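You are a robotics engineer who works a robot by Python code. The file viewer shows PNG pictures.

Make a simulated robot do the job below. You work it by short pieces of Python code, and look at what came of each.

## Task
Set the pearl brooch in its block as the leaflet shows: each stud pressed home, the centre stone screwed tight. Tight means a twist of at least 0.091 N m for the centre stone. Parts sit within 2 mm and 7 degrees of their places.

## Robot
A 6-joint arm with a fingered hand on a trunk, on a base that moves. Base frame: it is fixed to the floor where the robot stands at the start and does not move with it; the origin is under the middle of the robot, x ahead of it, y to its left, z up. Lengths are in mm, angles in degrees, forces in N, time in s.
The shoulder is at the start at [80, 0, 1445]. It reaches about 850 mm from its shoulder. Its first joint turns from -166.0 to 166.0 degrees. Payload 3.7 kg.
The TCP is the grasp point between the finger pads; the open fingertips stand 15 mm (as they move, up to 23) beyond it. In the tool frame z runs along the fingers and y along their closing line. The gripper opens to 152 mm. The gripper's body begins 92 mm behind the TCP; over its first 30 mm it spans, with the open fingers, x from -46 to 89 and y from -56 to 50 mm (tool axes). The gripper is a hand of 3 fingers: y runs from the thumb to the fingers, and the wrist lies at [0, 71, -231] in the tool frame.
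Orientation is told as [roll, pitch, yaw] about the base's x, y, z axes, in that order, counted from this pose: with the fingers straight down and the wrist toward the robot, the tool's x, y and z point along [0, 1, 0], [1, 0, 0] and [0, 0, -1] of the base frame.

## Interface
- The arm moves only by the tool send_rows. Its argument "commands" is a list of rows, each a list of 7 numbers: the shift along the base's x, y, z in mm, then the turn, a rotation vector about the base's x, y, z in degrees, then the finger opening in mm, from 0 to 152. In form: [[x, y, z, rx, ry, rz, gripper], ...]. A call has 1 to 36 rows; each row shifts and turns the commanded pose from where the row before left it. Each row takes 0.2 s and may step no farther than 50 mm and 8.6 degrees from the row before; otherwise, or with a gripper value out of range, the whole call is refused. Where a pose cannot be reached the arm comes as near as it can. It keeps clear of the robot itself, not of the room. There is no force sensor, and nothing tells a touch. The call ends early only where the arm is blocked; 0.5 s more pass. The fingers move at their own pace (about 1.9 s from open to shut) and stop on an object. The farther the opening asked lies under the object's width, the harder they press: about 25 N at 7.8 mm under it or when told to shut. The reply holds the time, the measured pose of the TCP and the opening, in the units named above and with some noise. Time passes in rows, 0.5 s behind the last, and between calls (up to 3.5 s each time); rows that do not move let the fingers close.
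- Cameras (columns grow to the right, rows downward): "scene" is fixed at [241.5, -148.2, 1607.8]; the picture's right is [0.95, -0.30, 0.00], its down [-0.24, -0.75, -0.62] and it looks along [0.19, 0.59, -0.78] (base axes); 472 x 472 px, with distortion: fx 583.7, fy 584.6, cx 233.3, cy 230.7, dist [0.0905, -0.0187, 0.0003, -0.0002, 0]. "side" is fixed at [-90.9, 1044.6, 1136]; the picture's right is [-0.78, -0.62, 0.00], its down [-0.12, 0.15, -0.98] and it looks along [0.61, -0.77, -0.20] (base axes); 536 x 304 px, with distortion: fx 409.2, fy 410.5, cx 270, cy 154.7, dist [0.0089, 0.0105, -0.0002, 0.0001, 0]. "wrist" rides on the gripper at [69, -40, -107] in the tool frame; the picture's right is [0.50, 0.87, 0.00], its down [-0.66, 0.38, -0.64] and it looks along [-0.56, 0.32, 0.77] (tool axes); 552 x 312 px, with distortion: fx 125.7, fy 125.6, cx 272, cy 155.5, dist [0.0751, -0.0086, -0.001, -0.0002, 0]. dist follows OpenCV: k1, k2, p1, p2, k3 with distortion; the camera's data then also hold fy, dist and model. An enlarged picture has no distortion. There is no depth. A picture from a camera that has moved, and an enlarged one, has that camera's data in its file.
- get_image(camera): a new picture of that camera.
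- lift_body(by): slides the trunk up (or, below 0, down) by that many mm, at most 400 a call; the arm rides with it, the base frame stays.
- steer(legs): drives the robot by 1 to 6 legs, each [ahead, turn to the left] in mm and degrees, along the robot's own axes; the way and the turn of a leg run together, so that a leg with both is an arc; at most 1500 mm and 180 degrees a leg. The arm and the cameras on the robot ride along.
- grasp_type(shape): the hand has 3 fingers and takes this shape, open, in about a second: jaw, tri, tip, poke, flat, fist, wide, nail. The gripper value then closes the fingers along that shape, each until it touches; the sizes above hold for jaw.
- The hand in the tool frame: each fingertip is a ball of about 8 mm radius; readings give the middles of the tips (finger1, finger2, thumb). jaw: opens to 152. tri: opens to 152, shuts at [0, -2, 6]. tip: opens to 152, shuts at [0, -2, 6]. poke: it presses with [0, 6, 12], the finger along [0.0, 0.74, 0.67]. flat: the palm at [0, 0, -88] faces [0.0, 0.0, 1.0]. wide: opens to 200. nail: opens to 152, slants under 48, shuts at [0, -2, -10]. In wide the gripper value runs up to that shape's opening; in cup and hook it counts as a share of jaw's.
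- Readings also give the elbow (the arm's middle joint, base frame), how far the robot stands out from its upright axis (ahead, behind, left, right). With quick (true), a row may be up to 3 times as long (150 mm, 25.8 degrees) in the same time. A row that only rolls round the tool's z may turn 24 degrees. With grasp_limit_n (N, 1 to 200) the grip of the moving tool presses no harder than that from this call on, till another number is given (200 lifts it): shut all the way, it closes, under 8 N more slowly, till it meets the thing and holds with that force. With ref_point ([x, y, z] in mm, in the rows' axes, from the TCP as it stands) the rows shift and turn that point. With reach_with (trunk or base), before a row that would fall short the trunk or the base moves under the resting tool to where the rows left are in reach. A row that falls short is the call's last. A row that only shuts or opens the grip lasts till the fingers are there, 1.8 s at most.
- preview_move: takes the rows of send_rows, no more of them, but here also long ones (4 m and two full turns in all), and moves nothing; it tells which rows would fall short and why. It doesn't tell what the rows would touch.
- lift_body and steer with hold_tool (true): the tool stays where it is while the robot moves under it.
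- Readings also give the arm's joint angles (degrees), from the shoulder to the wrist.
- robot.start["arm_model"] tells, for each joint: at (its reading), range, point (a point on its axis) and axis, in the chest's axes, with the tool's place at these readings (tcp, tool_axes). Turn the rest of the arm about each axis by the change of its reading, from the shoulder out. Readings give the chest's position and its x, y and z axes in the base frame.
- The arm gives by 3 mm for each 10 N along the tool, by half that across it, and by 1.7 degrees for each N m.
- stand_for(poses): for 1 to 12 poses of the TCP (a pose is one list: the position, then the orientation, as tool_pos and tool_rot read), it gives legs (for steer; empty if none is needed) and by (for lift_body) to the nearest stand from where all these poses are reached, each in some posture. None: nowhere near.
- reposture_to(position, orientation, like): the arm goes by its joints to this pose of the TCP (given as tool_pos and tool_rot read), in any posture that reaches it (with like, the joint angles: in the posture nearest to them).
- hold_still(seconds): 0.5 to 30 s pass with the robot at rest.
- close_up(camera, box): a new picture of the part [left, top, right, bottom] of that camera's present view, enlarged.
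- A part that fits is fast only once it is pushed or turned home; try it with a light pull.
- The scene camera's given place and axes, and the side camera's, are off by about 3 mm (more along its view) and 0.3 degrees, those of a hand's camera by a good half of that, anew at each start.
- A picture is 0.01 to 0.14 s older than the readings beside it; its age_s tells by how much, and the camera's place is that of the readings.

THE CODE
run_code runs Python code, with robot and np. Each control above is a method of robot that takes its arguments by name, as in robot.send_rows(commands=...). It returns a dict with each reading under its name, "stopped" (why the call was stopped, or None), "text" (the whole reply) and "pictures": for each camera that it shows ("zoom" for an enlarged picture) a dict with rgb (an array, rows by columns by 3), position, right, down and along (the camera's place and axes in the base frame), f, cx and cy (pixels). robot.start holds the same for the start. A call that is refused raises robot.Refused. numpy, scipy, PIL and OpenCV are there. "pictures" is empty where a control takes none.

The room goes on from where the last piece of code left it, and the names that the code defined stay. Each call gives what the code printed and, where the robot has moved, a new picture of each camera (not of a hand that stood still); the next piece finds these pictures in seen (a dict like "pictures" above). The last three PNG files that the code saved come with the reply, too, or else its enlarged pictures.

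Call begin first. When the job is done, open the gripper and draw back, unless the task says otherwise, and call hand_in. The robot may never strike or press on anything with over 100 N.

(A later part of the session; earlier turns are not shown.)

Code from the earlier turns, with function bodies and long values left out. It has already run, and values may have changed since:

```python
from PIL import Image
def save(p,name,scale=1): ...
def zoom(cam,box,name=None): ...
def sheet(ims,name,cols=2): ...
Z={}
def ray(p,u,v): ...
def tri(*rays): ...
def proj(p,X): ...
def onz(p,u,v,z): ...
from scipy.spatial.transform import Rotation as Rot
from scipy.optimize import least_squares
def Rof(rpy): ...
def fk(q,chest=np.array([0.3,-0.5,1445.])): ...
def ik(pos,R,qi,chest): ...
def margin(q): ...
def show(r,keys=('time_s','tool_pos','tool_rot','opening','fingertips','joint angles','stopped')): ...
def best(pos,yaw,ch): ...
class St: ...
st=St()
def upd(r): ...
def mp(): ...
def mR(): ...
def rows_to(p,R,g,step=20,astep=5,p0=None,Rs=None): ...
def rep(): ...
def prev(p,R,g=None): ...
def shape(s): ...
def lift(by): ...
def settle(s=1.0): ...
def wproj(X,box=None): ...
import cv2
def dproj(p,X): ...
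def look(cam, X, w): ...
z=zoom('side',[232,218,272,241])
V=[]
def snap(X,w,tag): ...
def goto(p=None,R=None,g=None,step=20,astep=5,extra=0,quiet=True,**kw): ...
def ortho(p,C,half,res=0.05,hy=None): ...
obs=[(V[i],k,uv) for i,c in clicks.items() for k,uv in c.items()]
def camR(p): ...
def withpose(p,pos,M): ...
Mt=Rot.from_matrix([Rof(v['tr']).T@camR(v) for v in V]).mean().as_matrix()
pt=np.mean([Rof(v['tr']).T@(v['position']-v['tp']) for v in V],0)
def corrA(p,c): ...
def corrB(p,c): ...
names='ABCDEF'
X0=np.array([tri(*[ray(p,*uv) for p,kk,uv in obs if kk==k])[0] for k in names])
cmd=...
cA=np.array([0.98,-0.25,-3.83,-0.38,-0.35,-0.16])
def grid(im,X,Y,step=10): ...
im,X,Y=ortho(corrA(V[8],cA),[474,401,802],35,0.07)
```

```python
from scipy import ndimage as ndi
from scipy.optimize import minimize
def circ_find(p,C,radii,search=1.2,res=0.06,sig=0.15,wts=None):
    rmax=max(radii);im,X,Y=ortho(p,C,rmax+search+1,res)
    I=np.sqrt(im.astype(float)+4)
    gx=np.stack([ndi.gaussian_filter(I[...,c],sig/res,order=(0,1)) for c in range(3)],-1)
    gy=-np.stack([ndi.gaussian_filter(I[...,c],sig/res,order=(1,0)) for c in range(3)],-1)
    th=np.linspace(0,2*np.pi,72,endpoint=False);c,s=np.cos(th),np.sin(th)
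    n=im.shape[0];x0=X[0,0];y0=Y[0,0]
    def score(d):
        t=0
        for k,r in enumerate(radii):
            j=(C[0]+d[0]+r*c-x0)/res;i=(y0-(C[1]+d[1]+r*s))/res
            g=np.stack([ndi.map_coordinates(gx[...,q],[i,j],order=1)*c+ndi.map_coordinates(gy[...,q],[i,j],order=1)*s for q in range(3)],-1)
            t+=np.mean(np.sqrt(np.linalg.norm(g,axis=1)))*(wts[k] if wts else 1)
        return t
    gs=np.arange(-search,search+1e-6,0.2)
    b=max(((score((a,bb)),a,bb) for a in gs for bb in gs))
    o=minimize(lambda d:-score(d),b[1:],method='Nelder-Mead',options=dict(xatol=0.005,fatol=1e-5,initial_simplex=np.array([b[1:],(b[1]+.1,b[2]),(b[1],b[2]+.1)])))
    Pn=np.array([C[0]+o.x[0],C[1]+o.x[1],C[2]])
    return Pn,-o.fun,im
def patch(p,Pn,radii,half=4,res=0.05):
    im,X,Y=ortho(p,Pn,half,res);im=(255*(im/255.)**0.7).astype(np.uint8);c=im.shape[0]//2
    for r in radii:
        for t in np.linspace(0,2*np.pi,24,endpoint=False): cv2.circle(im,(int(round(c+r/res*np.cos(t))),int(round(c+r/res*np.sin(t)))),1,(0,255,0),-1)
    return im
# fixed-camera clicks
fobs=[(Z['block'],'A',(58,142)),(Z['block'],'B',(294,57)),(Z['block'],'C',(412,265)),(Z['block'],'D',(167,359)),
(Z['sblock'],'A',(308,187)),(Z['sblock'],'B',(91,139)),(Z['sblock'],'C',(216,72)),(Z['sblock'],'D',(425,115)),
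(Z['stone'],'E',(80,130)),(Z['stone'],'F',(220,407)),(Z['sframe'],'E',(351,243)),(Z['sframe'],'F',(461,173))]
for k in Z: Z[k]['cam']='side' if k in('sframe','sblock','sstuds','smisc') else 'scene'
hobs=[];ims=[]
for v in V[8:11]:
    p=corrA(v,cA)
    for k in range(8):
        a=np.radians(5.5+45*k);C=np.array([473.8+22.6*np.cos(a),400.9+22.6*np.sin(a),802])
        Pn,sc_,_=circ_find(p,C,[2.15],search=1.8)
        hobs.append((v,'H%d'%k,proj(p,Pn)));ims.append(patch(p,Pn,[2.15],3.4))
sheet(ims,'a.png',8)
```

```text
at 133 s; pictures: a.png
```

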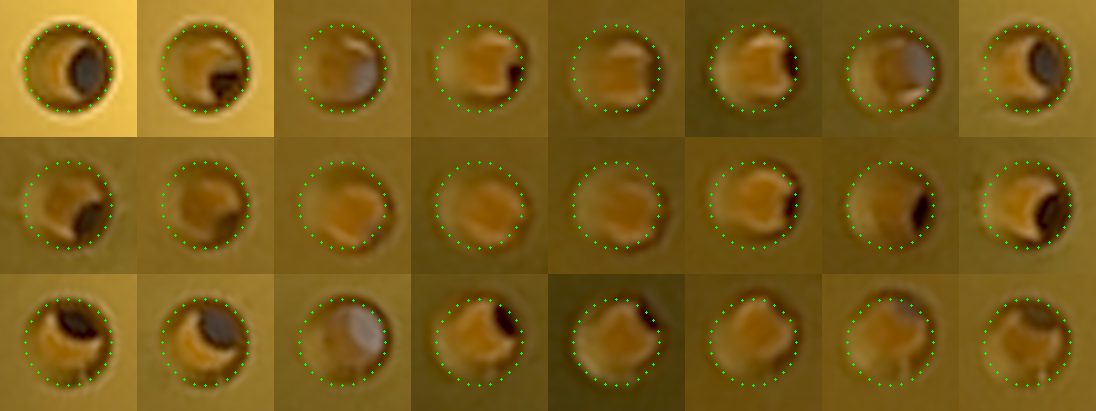

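```python
zside_frame=z
n0=len(V)
goto([460,300,865],[0,0,-115])
for p,rpy,X,w,tag in [([440,150,850],[0,0,-115],[440,148,805],130,'studs'),([505,155,850],[0,0,-115],[515,155,805],130,'studs'),([470,160,860],[0,0,-150],[475,150,805],160,'studs'),([460,170,860],[0,0,-75],[475,150,805],160,'studs')]:
    prev(p,rpy)
    goto(p,rpy,g=150);settle(1.0)
    snap(X,w,tag)
sheet([v['rgb'] for v in V[n0:]],'a.png',2)
```

```text
every row is in reach
t 137.5 pos [437.0, 149.6, 848.4] err [-3.  -0.4 -1.6] rot [-0.3, -0.1, -114.8] open 147.9 q [31, 6, 0, 78, 39, -91, 81]
every row is in reach
t 139.8 pos [504.4, 153.8, 851.1] err [-0.6 -1.2  1.1] rot [-0.3, 0.0, -114.8] open 147.9 q [25, 17, 0, 64, 40, -84, 83]
every row is in reach
t 142.6 pos [469.5, 158.3, 858.7] err [-0.5 -1.7 -1.3] rot [-0.1, -0.2, -149.9] open 147.9 q [26, 3, 0, 86, 36, -68, 115]
every row is in reach
t 147.0 pos [458.7, 168.5, 860.8] err [-1.3 -1.5  0.8] rot [-0.3, -0.2, -74.9] open 147.9 q [24, 16, 0, 68, 31, -109, 53]
at 147 s; pictures: scene, wrist, side, a.png
```

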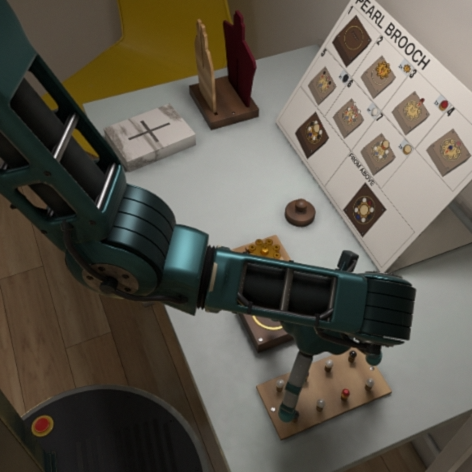

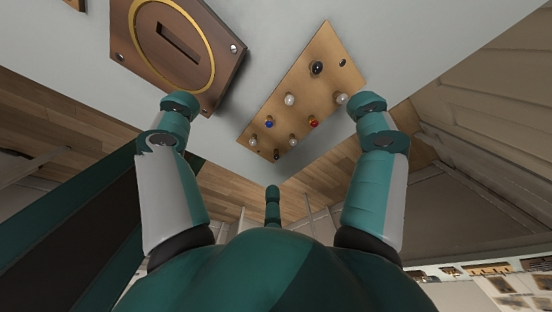

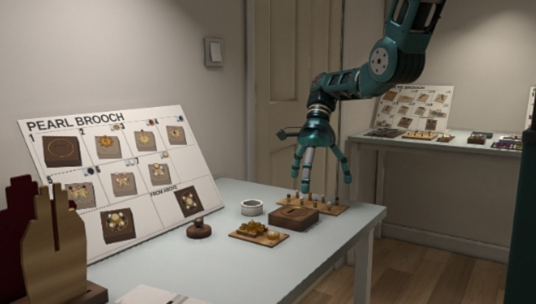

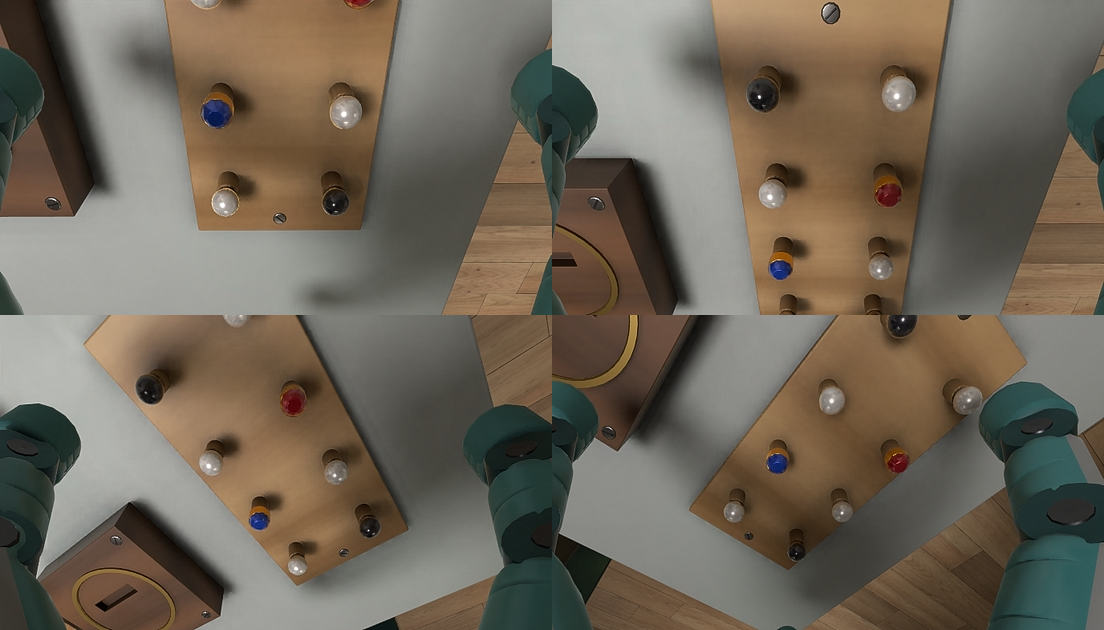

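```python
def facing(p,C):
    # pseudo camera in a frame where the plane z=0 through C faces the camera, y up
    n=p['position']-np.array(C,float);n/=np.linalg.norm(n)
    e1=np.cross([0,0,1.],n);e1/=np.linalg.norm(e1);e2=np.cross(n,e1);Bm=np.array([e1,e2,n])
    q=dict(p);q['position']=Bm@(p['position']-np.array(C,float))
    for k in('right','down','along'):q[k]=Bm@np.array(p[k])
    return q,Bm
def sph_find(p,C,r=6.0,search=1.5):
    q,Bm=facing(p,C);Pn,s,_=circ_find(q,np.zeros(3),[r],search)
    return np.array(C)+Bm.T@Pn,s,patch(q,Pn,[r],r+2.5,0.12)
sc_cl=[('p1','studs1',(144,142),(362,160)),('p2','studs1',(431,25),(178,125)),('k1','studs1',(232,318),(414,128)),('p3','studs1',(381,256),(323,110)),('k2','studs2',(219,116),(91,108)),('p4','studs2',(318,280),(150,80))]
P0={n:tri(ray(Z[k],*a),ray(Z['sstuds'],*b))[0] for n,k,a,b in sc_cl}
wcl={11:dict(p1=(225,202),k1=(335,201),p3=(345,112)),12:dict(k2=(211,94),p4=(346,94),p2=(220,193),p3=(328,266)),
13:dict(k2=(151,74),p2=(211,147),p3=(336,156),k1=(369,211),p1=(297,250)),14:dict(p2=(280,86),p4=(415,86),p1=(182,196),p3=(290,196),k1=(245,236))}
sobs=[];ims=[]
def addsph(p,n,uv):
    o,d=ray(p,*uv);C=o+d*((P0[n]-o)@d);Pn,s,im=sph_find(p,C,5.95,1.0);ims.append(im);return proj(p,Pn)
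for n,k,a,b in sc_cl:
    if n!='p2': sobs.append((Z[k],n,addsph(Z[k],n,a)))
    else: sobs.append((Z['studs2'],n,addsph(Z['studs2'],n,(79,172))))
    sobs.append((Z['sstuds'],n,addsph(Z['sstuds'],n,b)))
for i,c in wcl.items():
    for n,uv in c.items(): sobs.append((V[i],n,addsph(corrA(V[i],cA),n,uv)))
sheet(ims,'a.png',8)
zside_frame['cam']='side'
h2=[(Z['frame'],'H%d'%k,((u+.5)/2-.5,(v+.5)/2-.5)) for k,(u,v) in enumerate([(717,373),(571,264),(375,264),(241,376),(245,536),(392,650),(592,649),(727,533)])]
h2+=[(zside_frame,'H%d'%k,((u+.5)/2-.5,(v+.5)/2-.5)) for k,(u,v) in enumerate([(324,159),(273,236),(381,301),(591,317),(770,270),(814,193),(701,131)])]
obs2=[(V[11],'D',(53,204)),(V[12],'C',(45,203)),(V[13],'C',(116,225)),(V[13],'D',(206,299)),(V[14],'D',(57,117))]
ALL=obs+obs2+fobs+hobs+sobs+h2
names=sorted({k for _,k,_ in ALL})
vid={id(v):i for i,v in enumerate(V)}
def unpack(x):
    return x[:6],x[6:12],x[12:18],x[18:18+6*len(V)].reshape(-1,6),x[18+6*len(V):-3].reshape(-1,3),x[-3:]
def f(x,full=False):
    cw,cs,cd,dv,P,ptt=unpack(x);res=[]
    W=[corrA(corrA(v,dv[i]),cw) for i,v in enumerate(V)]
    cache={}
    for p,k,uv in ALL:
        if p['cam']=='wrist': q=W[vid[id(p)]]
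        else:
            if id(p) not in cache: cache[id(p)]=corrA(p,cs if p['cam']=='scene' else cd)
            q=cache[id(p)]
        o,d=ray(q,*uv);res.append(np.cross(P[names.index(k)]-o,d)/0.15)
    pri=[cw[:3]/1.8,cw[3:]/0.2,cs[:3]/3.5,cs[3:]/0.3,cd[:3]/3.5,cd[3:]/0.3,(dv[:,:3]/0.7).ravel(),(dv[:,3:]/0.12).ravel(),ptt/0.3]
    # the TCP readings as a second witness
    for i,v in enumerate(V):
        q=corrA(v,dv[i]);R=camR(q)@Mt.T
        pri.append((q['position']-R@(pt+ptt)-v['tp'])/0.9)
    if full: return np.array(res)*0.15
    return np.r_[np.concatenate(res),np.concatenate(pri)]
X0=np.array([tri(*[ray(p,*uv) for p,kk,uv in ALL if kk==k])[0] for k in names])
s=least_squares(f,np.r_[np.zeros(18+6*len(V)),X0.ravel(),np.zeros(3)],loss='soft_l1',f_scale=2)
cw,cs,cd,dv,P,ptt=unpack(s.x);PP=dict(zip(names,P))
print(cw,cs,cd,ptt);print(dv.std(0))
for k in names: print(k,PP[k])
e=np.linalg.norm(f(s.x,True),axis=1);print(np.sqrt(np.mean(e**2)),[(ALL[i][0]['cam'],ALL[i][1],round(e[i],2)) for i in np.argsort(-e)[:8]])
```

```text
[-1.09 -0.43 -0.79  0.08  0.03 -0.07] [ 0.18  0.64  4.28  0.06  0.11 -0.26] [-1.46 -2.25  0.2  -0.36  0.09  0.06] [ 0.01 -0.03 -0.04]
[0.31 0.48 0.62 0.07 0.04 0.07]
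A [403.83 317.64 807.57]
B [479.44 325.02 807.6 ]
C [486.62 249.71 807.79]
D [410.92 242.23 807.85]
E [403.88 423.97 785.68]
F [409.39 366.29 785.7 ]
H0 [496.56 403.89 800.6 ]
H1 [488.48 419.07 800.46]
H2 [471.93 424.12 800.62]
H3 [456.71 415.89 800.58]
H4 [451.59 399.66 800.58]
H5 [459.65 384.2  800.63]
H6 [476.12 379.34 800.64]
H7 [491.49 387.46 800.45]
k1 [420.74 121.86 803.99]
k2 [535.58 180.95 803.66]
p1 [415.99 169.58 804.02]
p2 [495.6  177.26 803.96]
p3 [460.32 125.56 804.04]
p4 [540.04 133.23 803.96]
0.16253644772955625 [('wrist', 'C', np.float64(0.44)), ('wrist', 'A', np.float64(0.42)), ('wrist', 'D', np.float64(0.4)), ('side', 'k1', np.float64(0.37)), ('wrist', 'C', np.float64(0.37)), ('wrist', 'k2', np.float64(0.32)), ('side', 'D', np.float64(0.3)), ('wrist', 'C', np.float64(0.27))]
at 147 s; pictures: a.png
```

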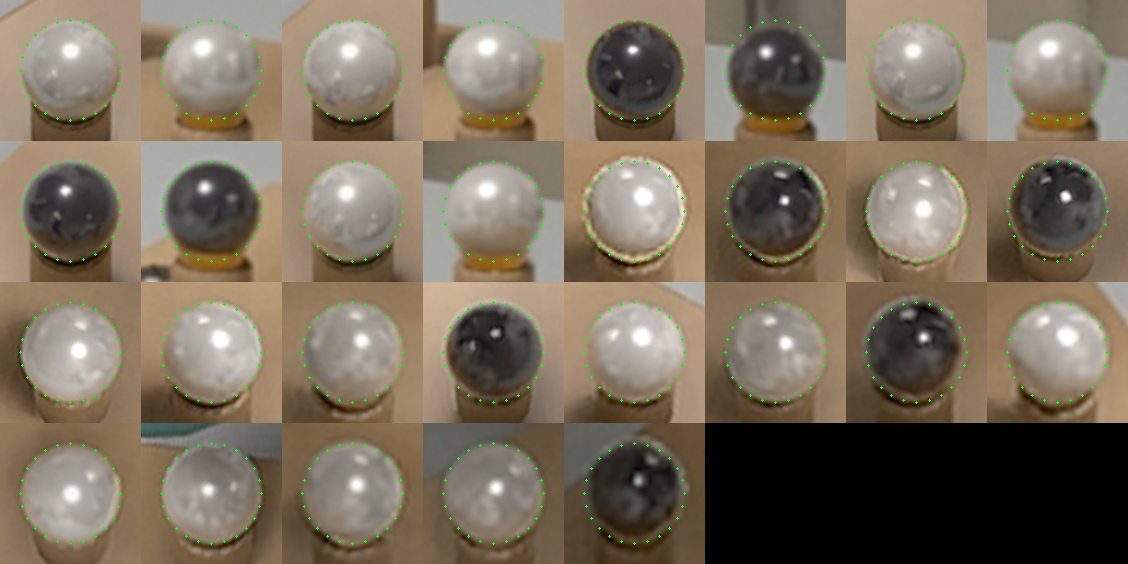

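```python
CORR={'wrist':cw.copy(),'scene':cs.copy(),'side':cd.copy()}
def cal(p): return corrA(p,CORR[p['cam']])
def elev(p,C,hx,z0,z1,res=0.06,step=5,gam=0.7):
    # picture on the upright plane through C that faces the camera; marks give z
    n=p['position']-np.array(C,float);n[2]=0;n/=np.linalg.norm(n);e1=np.cross([0,0,1.],n)
    xs=np.arange(-hx,hx+1e-6,res);zs=np.arange(z1,z0-1e-6,-res);X,Zz=np.meshgrid(xs,zs)
    P=np.array([C[0],C[1],0])+X[...,None]*e1+Zz[...,None]*np.array([0,0,1.])-p['position']
    z=P@p['along'];u=p['cx']+p['f']*(P@p['right'])/z;v=p['cy']+p['f']*(P@p['down'])/z
    im=cv2.remap(np.asarray(p['rgb']).astype(np.uint8),u.astype(np.float32),v.astype(np.float32),cv2.INTER_CUBIC)
    im=(255*(im/255.)**gam).astype(np.uint8)
    im=grid(im,X,Zz,step);c=len(xs)//2
    for zz in np.arange(np.ceil(z0),z1):
        i=int(round((z1-zz)/res));cv2.circle(im,(c,i),2 if zz%5==0 else 1,(255,0,255),-1)
    return im
FC=np.mean([PP['H%d'%k] for k in range(8)],0);BC=np.mean([PP[k] for k in 'ABCD'],0)
Hs=np.array([PP['H%d'%k] for k in range(8)])-FC
print(FC,BC,np.linalg.norm(Hs[:,:2],axis=1).mean(),np.mean([(np.degrees(np.arctan2(h[1],h[0]))-45*k+180)%360-180 for k,h in enumerate(Hs)]))
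ex=PP['B']-PP['A']+PP['C']-PP['D'];ey=PP['A']-PP['D']+PP['B']-PP['C']
print(np.degrees(np.arctan2(ex[1],ex[0])),np.degrees(np.arctan2(-ey[0],ey[1])),np.linalg.norm(ex)/2,np.linalg.norm(ey)/2)
ux=np.array([np.cos(np.radians(5.6)),np.sin(np.radians(5.6)),0]);uy=np.cross([0,0,1],ux)
PP['blue']=(PP['p1']+PP['p2'])/2;PP['red']=(PP['p3']+PP['p4'])/2
a=elev(cal(look('side',FC,40)),FC,32,780,822,0.07)
SC=FC-55*ux
b=elev(cal(look('side',[419.5,396,795],40)),[419.5,396,795],18,778,806,0.07)
Image.fromarray(a).save('a.png')
c=[elev(cal(look('side',PP[k],30)),PP[k],10,782,815,0.06) for k in('red','blue','p2')]
sheet(c,'c.png',3);Image.fromarray(b).save('b.png')
```

```text
[474.07 401.71 800.57] [445.2  283.65 807.7 ] 22.54024886978126 5.465791147084126
5.610681959244641 5.405242531258007 76.01818342244496 75.69754940192213
at 147 s; pictures: a.png, c.png, b.png
```

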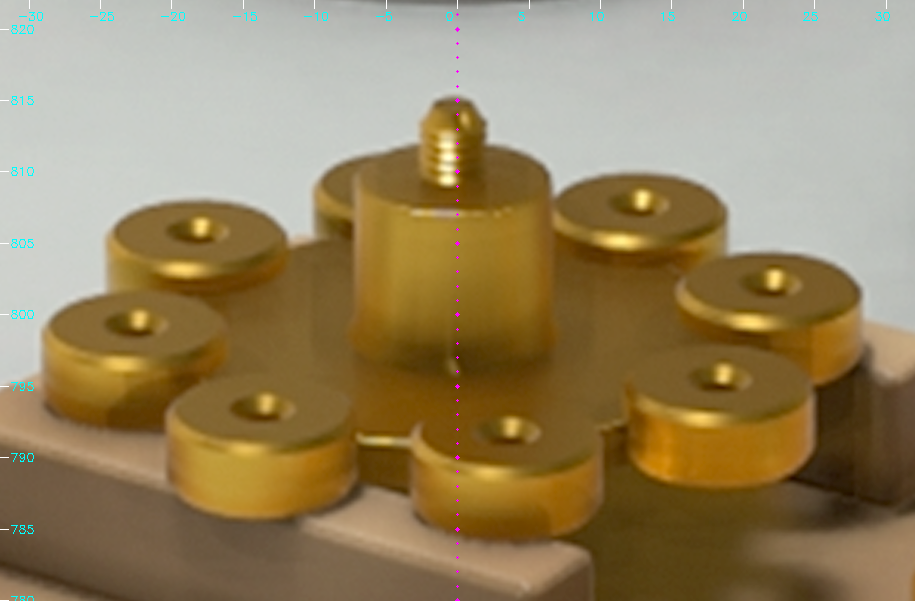

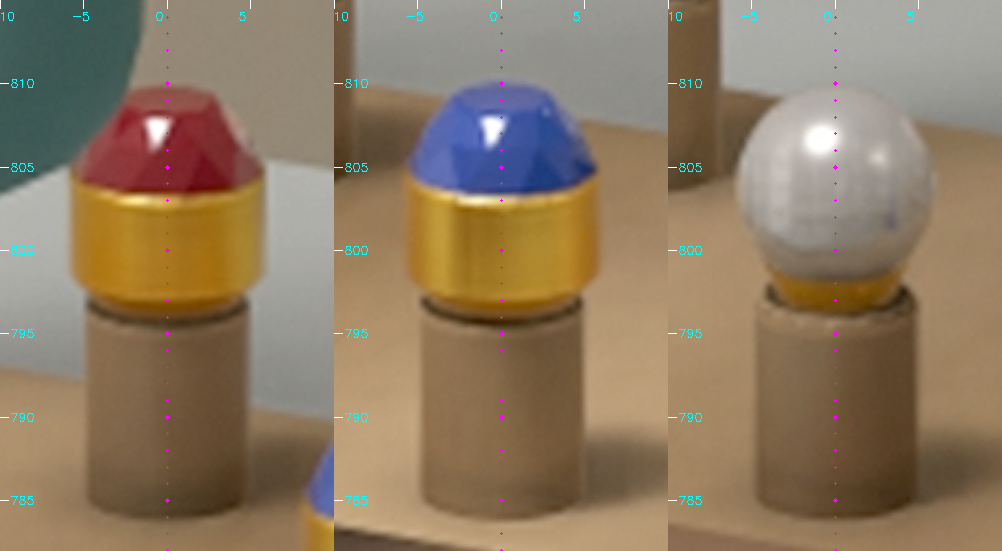

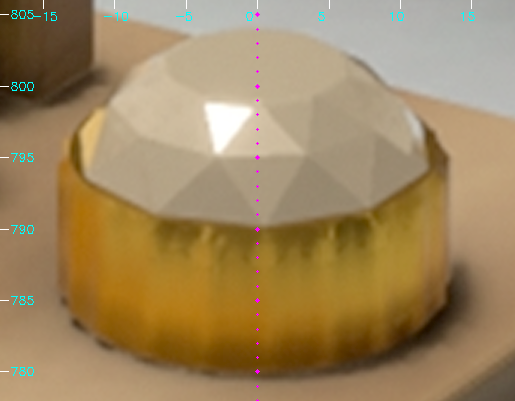

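```python
goto([460,200,870],[0,0,-115]);goto([474,401.7,870],[0,0,-143],g=40);goto([474,401.7,845]);goto(g=12);settle(1.5)
print(st.r['fingertips'])
zs=cal(look('side',[474,401.7,845],50))
Image.fromarray(elev(zs,[474,401.7,845],45,805,870,0.08)).save('a.png')
zw=cal(look('wrist',[474,401.7,839],70));save(zw,'b.png',2)
```

```text
t 155.7 pos [472.8, 401.5, 845.9] err [-1.2 -0.2  0.9] rot [-0.4, -0.2, -142.5] open 11.8 q [-19, 1, 0, 84, 17, -48, 154]
[[12.0, 8.0, 5.7], [-12.5, 7.2, 6.1], [0.2, -13.8, 6.4]]
at 156 s; pictures: scene, wrist, side, a.png, b.png
```

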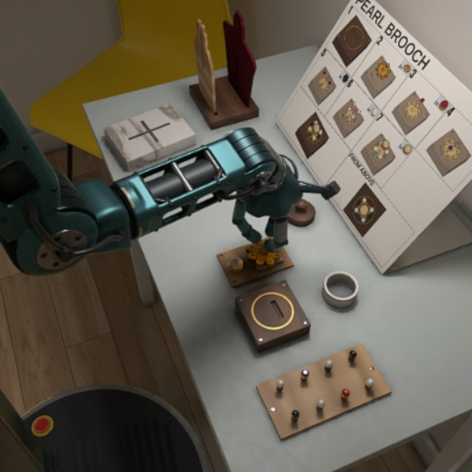

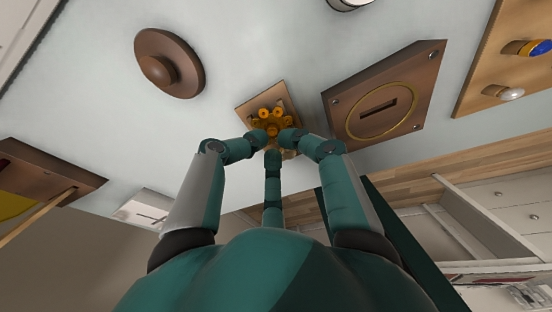

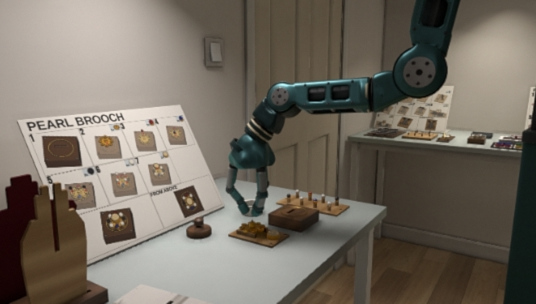

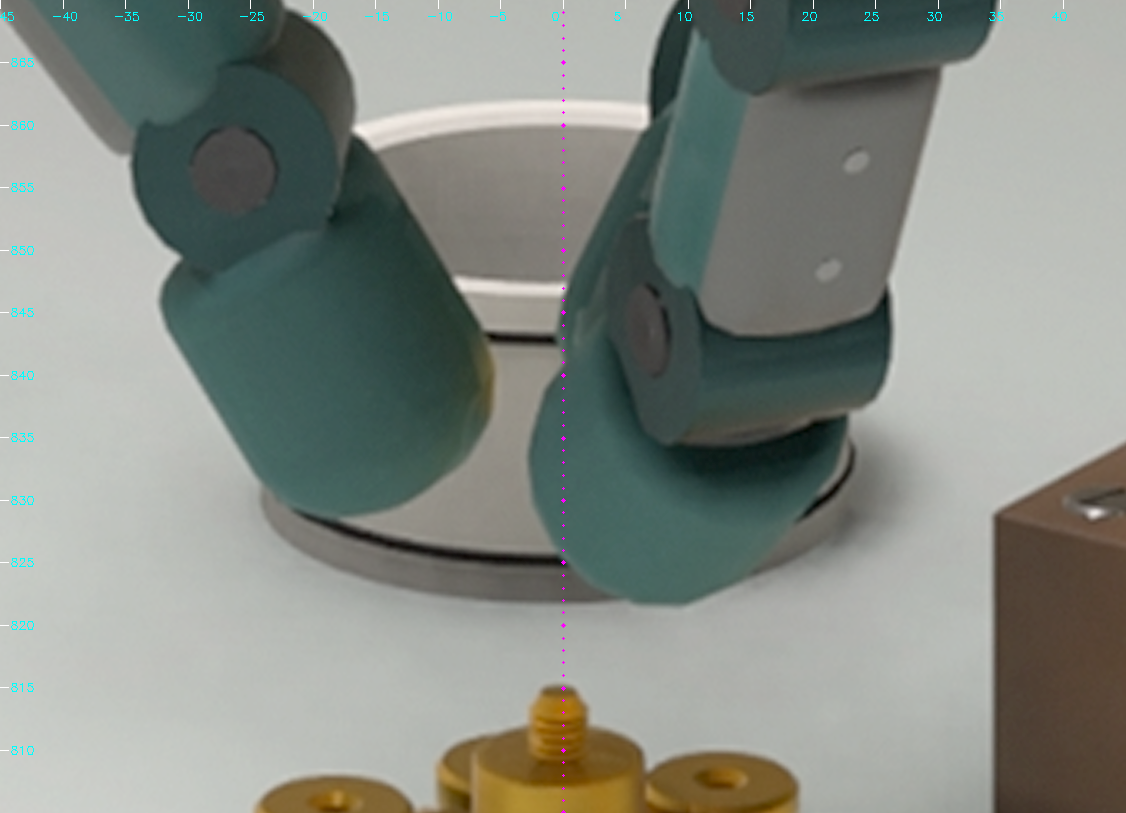

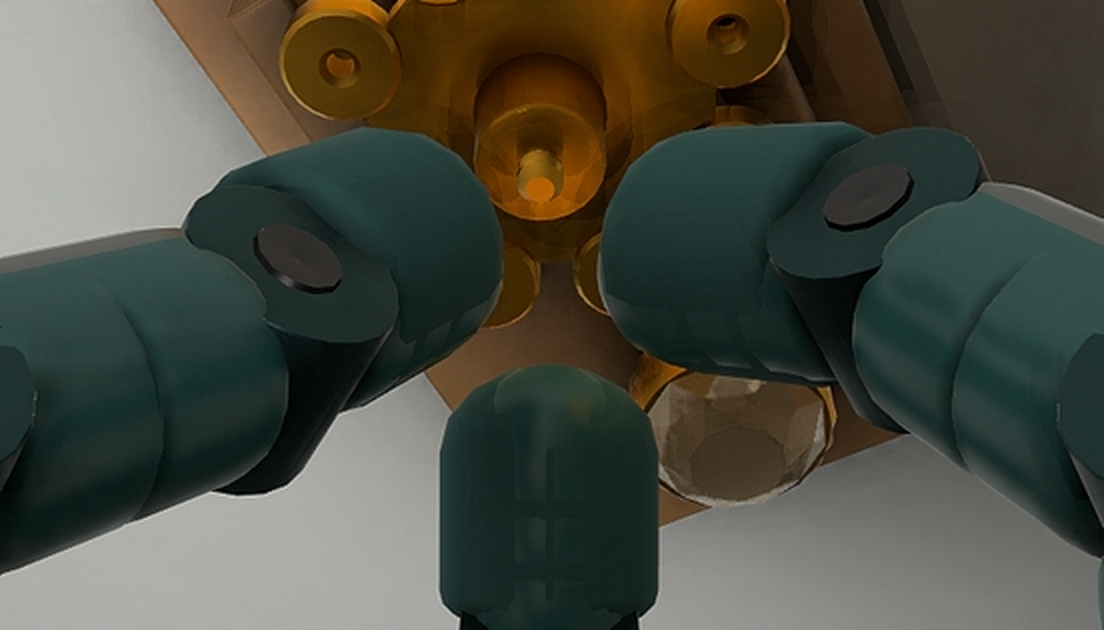

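```python
goto([474.1,401.7,845],[0,0,-115],g=26);goto([474.1,401.7,826],step=8);settle(1.0)
goto([474.1,401.7,819],step=4);settle(1.0)
def tri_view(C,name='a.png',z0=None,z1=None,hx=35,ws=70,res=0.09):
    z0=C[2]-28 if z0 is None else z0;z1=C[2]+22 if z1 is None else z1
    zs=cal(look('side',C,int(max(30,hx*1.1))));zc=cal(look('scene',C,50));zw=cal(look('wrist',C,ws))
    a=elev(zs,C,hx,z0,z1,res)
    b=np.asarray(zc['rgb']).astype(np.uint8);b=cv2.resize((255*(b/255.)**0.75).astype(np.uint8),(a.shape[0],a.shape[0]),interpolation=cv2.INTER_CUBIC)
    top=np.concatenate([a,b],1)
    w=(255*(np.asarray(zw['rgb'])/255.)**0.75).astype(np.uint8);w=cv2.resize(w,(1104,630),interpolation=cv2.INTER_CUBIC)
    sheet([top,w],name,1)
    return zs,zc,zw
zs,zc,zw=tri_view([474.1,401.7,808])
```

```text
t 159.4 pos [472.4, 400.3, 826.5] err [-1.7 -1.4  0.5] rot [-0.3, -0.3, -115.0] open 25.9 q [-14, 6, 0, 74, 36, -59, 114]
t 161.1 pos [472.6, 400.1, 819.4] err [-1.5 -1.6  0.4] rot [-0.3, -0.3, -115.0] open 25.9 q [-14, 6, 0, 72, 37, -57, 113]
at 161 s; pictures: scene, wrist, side, a.png
```

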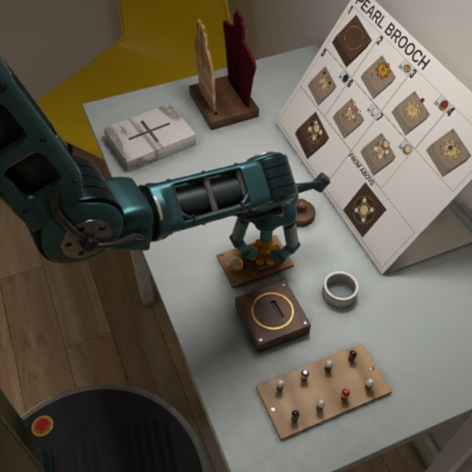

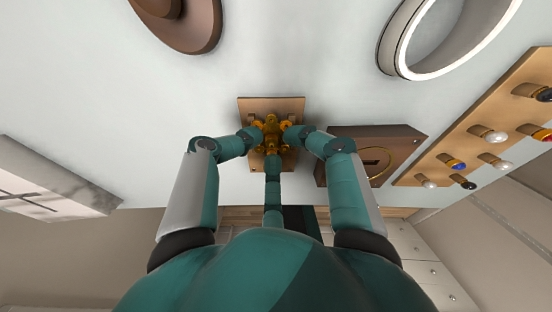

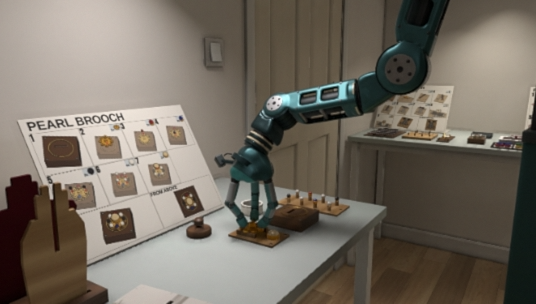

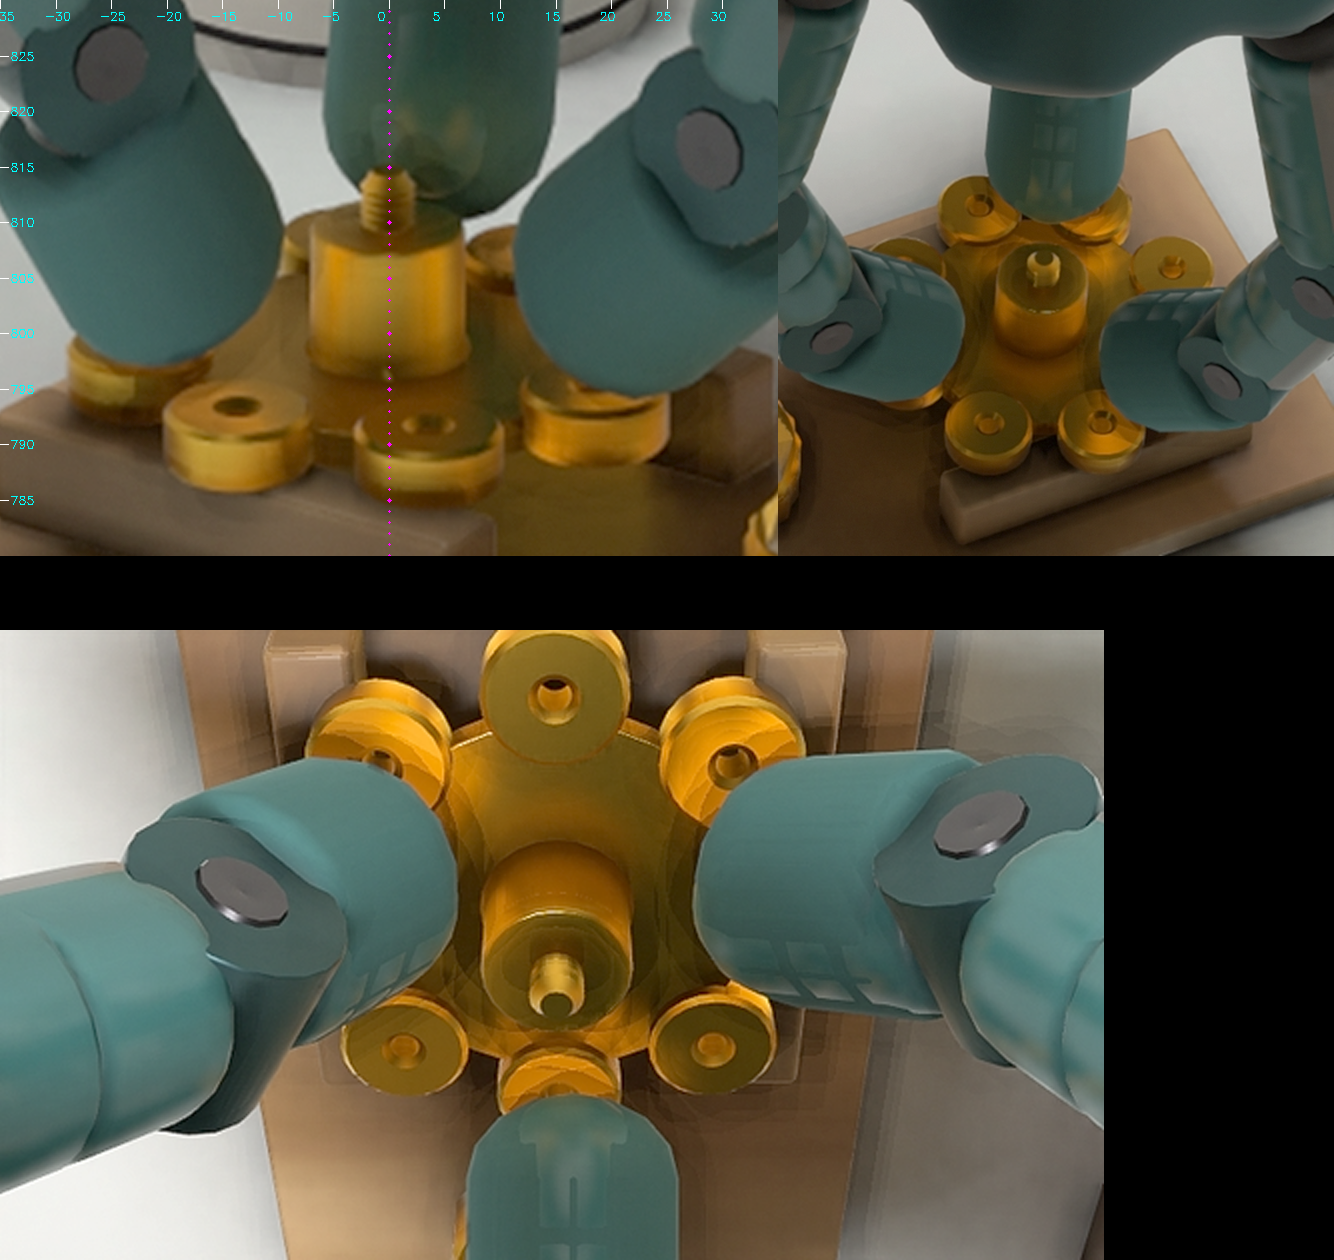

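```python
goto(st.p+[1.8,1.7,-2.0],step=2);settle(1.0)
goto(g=18,extra=2)
goto(g=0,extra=8,grasp_limit_n=7);settle(1.0);print(st.r['fingertips'])
zs,zc,zw=tri_view([474.1,401.7,808])
```

```text
t 163.0 pos [474.5, 403.0, 815.6] err [-1.4 -0.4 -1.4] rot [-0.3, -0.2, -115.0] open 25.9 q [-15, 7, 0, 70, 37, -57, 113]
t 167.6 pos [476.1, 403.7, 819.1] err [0.2 0.3 2.1] rot [-0.3, 0.0, -115.0] open 13.8 q [-15, 7, 0, 71, 37, -57, 113]
[[7.8, 5.8, 3.2], [-7.2, 4.1, 3.1], [0.0, -9.3, 3.1]]
at 168 s; pictures: scene, wrist, side, a.png
```

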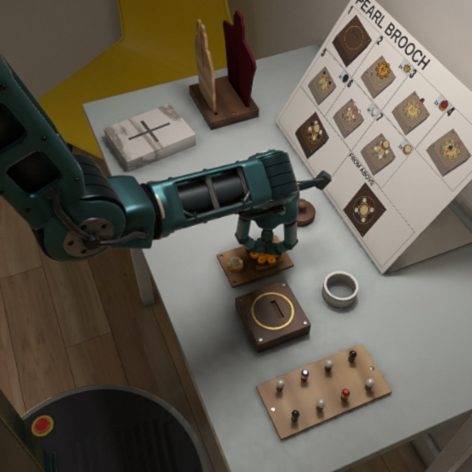

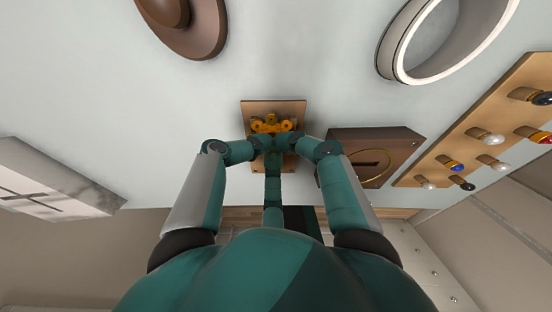

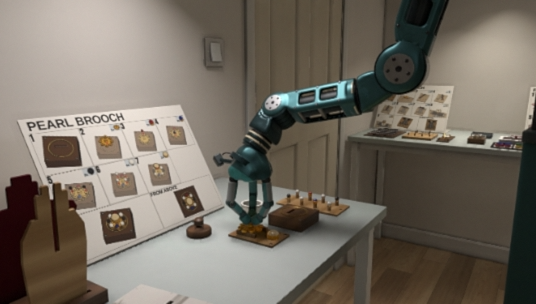

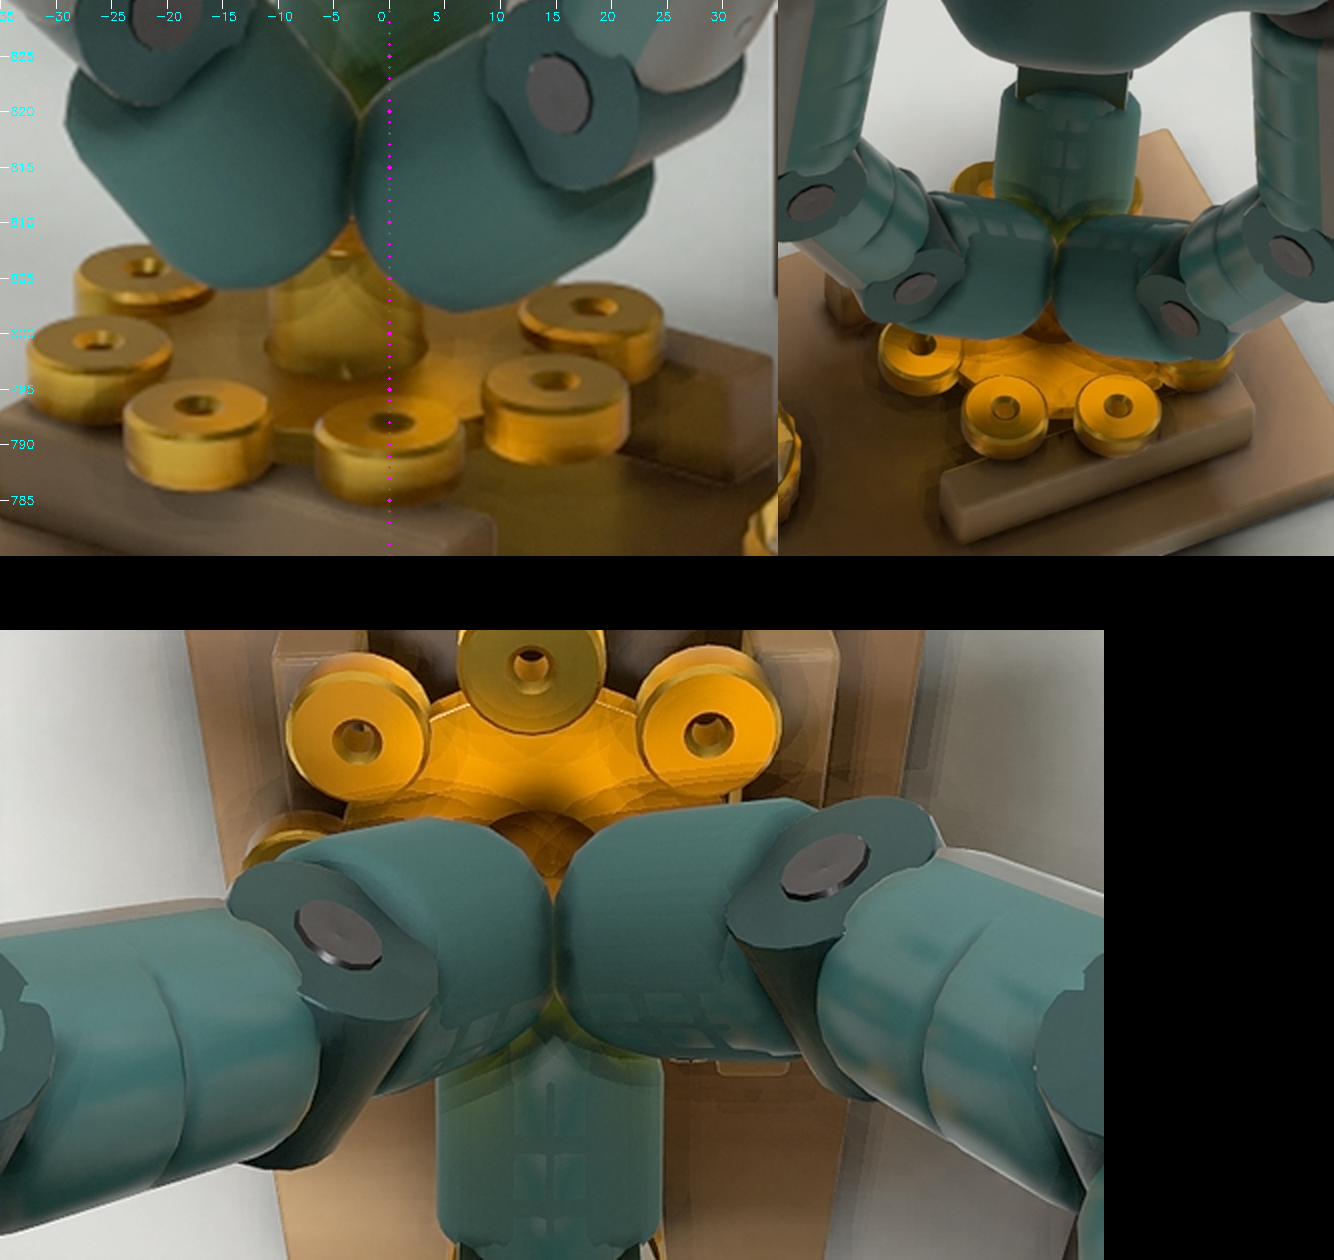

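```python
goto(st.p+[0,0,2],g=26,extra=5);settle(0.5);print(st.r['fingertips'])
goto(st.p+[0,0,25],step=6);settle(0.5)
def tips():
    F=np.array(st.r['fingertips']);return 'open %.1f r %s z %s'%(st.r['opening'],np.linalg.norm(F[:,:2],axis=1).round(1),F[:,2])
for g in (22,18,14,10,6,2):
    goto(g=g);a=tips();upd(robot.hold_still(seconds=1.5));print(g,a,'|',tips())
goto(g=26);print(tips())
goto(g=0,grasp_limit_n=5);print(tips())
for k in range(4):
    upd(robot.hold_still(seconds=0.5));print(tips())
goto(g=26);print(tips())
zs,zc,zw=tri_view([476,403.5,808])
```

```text
t 169.4 pos [475.3, 402.4, 820.1] err [-0.6 -1.   1.1] rot [-0.4, -0.2, -115.0] open 27.1 q [-15, 7, 0, 71, 37, -57, 113]
[[18.7, 10.7, 5.9], [-17.8, 10.2, 5.4], [-0.3, -21.8, 6.1]]
t 171.3 pos [474.2, 401.7, 844.3] err [-1.7 -1.7  0.3] rot [-0.2, -0.2, -115.0] open 27.1 q [-15, 5, 0, 79, 35, -62, 118]
22 open 22.5 r [18.6 17.3 19.6] z [5.6 5.7 5.4] | open 21.8 r [18.8 20.  19.6] z [5.7 6.6 5.4]
18 open 17.6 r [15.3 14.4 15.8] z [5.  5.1 6. ] | open 17.9 r [17.4 17.2 17. ] z [6.7 5.7 5.7]
14 open 14.7 r [11.6  9.7 11.4] z [3.9 4.  5.8] | open 13.7 r [15.1 15.4 16. ] z [6.2 5.8 6.5]
10 open 12.2 r [ 9.1  9.8 10.5] z [3.8 4.3 4.3] | open 11.1 r [12.7 13.1 13.6] z [6.4 5.5 5.8]
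6 open 7.3 r [ 8.4  8.  10.1] z [3.8 5.  5. ] | open 5.1 r [10.   9.9 10.8] z [5.8 6.5 5.9]
2 open 0.0 r [8.4 7.9 7.7] z [5.7 6.5 7. ] | open 0.0 r [7.3 7.  7.7] z [5.9 7.  7. ]
open 25.5 r [22.  21.8 20.1] z [5.8 5.9 6.4]
open 0.0 r [8.8 8.1 6.7] z [6.9 8.4 6.9]
open 0.0 r [8.8 7.7 6.7] z [6.9 6.6 6.9]
open 0.0 r [8.8 7.1 6.7] z [6.9 6.4 6.9]
open 0.0 r [8.8 7.1 6.7] z [6.9 6.4 6.9]
open 0.0 r [8.8 7.1 6.7] z [6.9 6.4 6.9]
open 24.7 r [20.9 20.9 20.9] z [6.2 5.8 6.4]
at 191 s; pictures: scene, wrist, side, a.png
```

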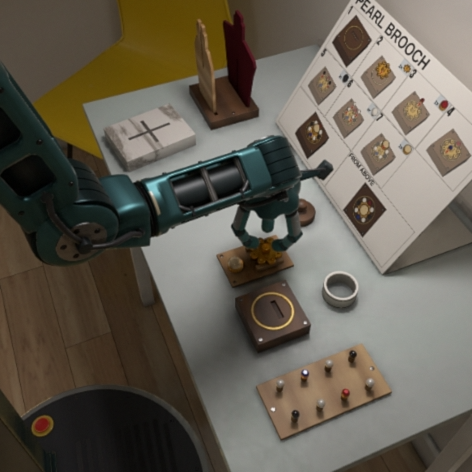

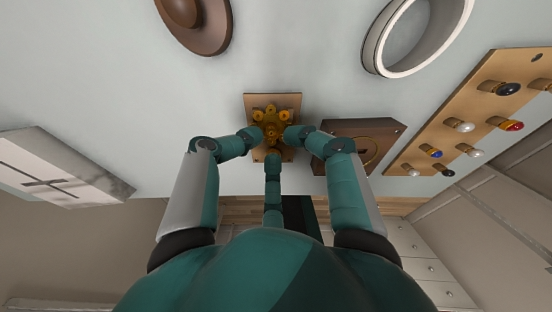

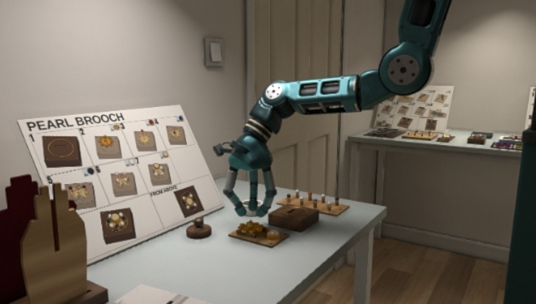

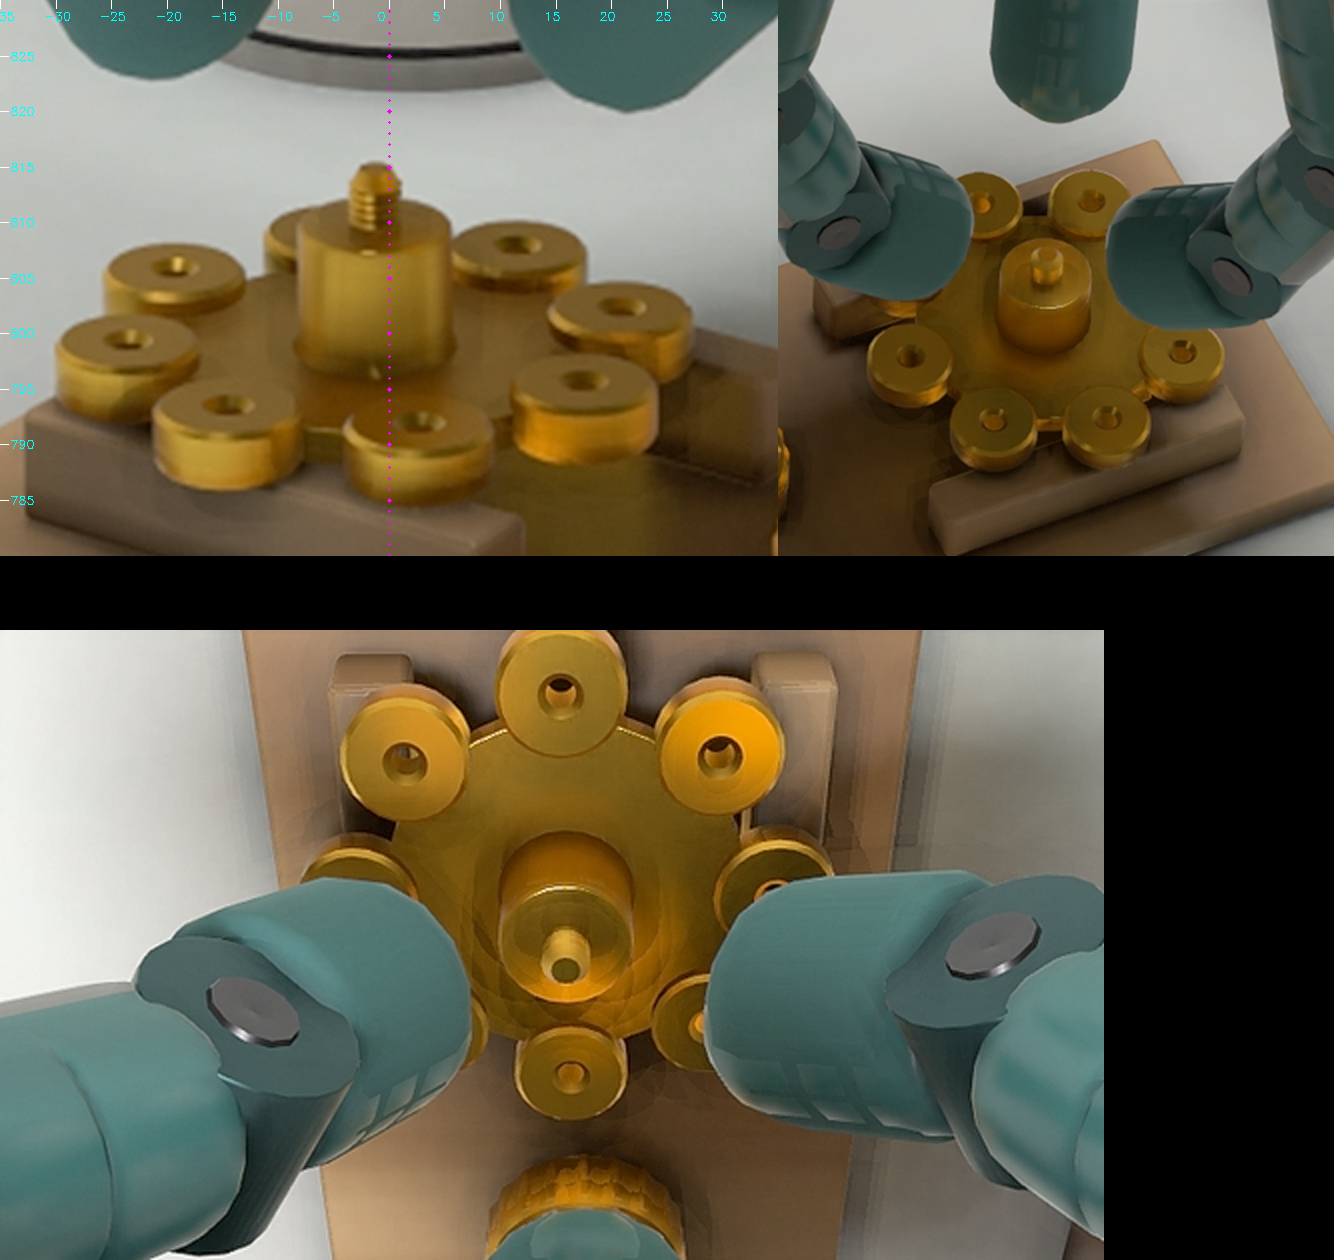

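```python
goto([438,283,850],step=25);goto(g=6);settle(1.5);goto([438,283,827],step=6);settle(0.5)
ims=[];W=[]
for zc_ in (825,824,823,822,821,820,819):
    goto([438,283,zc_]);upd(robot.hold_still(seconds=0.5))
    print(zc_,st.r['tool_pos'],st.r['tool_rot'],tips())
    zs=cal(look('side',[438,283,812],30));ims.append(elev(zs,[438,283,812],24,798,820,0.09))
    W.append(cal(look('wrist',[445,283,808],150)))
goto([438,283,835],step=4)
sheet(ims,'a.png',2);save(W[0],'b.png',2)
```

```text
t 195.8 pos [436.8, 280.2, 850.7] err [-1.2 -2.8  0.7] rot [-0.3, -0.3, -114.9] open 6.1 q [8, -2, 0, 89, 39, -78, 100]
t 197.4 pos [437.9, 282.0, 826.3] err [-0.1 -1.  -0.7] rot [-0.3, -0.2, -114.9] open 6.1 q [8, -1, 0, 82, 40, -74, 97]
825 [436.6, 282.3, 824.6] [-0.3, -0.2, -114.9] open 6.1 r [11.1 12.4 11. ] z [6.1 5.8 6. ]
824 [437.4, 281.0, 823.1] [-0.3, -0.2, -114.9] open 6.1 r [11.1 12.4 11. ] z [6.1 5.8 6. ]
823 [437.1, 281.1, 822.5] [-0.2, -0.3, -114.9] open 7.1 r [10.6  9.9 11. ] z [6.2 6.  6. ]
822 [436.9, 281.1, 822.7] [-0.1, -0.1, -114.9] open 6.4 r [11.5  9.9 11. ] z [5.6 6.  6. ]
821 [436.9, 281.0, 822.7] [-0.2, 0.0, -114.9] open 6.4 r [11.5  9.9 11. ] z [5.6 6.  6. ]
820 [436.3, 281.7, 823.3] [-0.1, 0.1, -114.9] open 4.4 r [11.5  9.9 10. ] z [5.6 6.  5.7]
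819 [436.7, 281.2, 823.0] [0.0, -0.1, -114.9] open 5.7 r [11.3  9.9 11.2] z [5.3 6.  6.2]
at 206 s; pictures: scene, wrist, side, a.png, b.png
```

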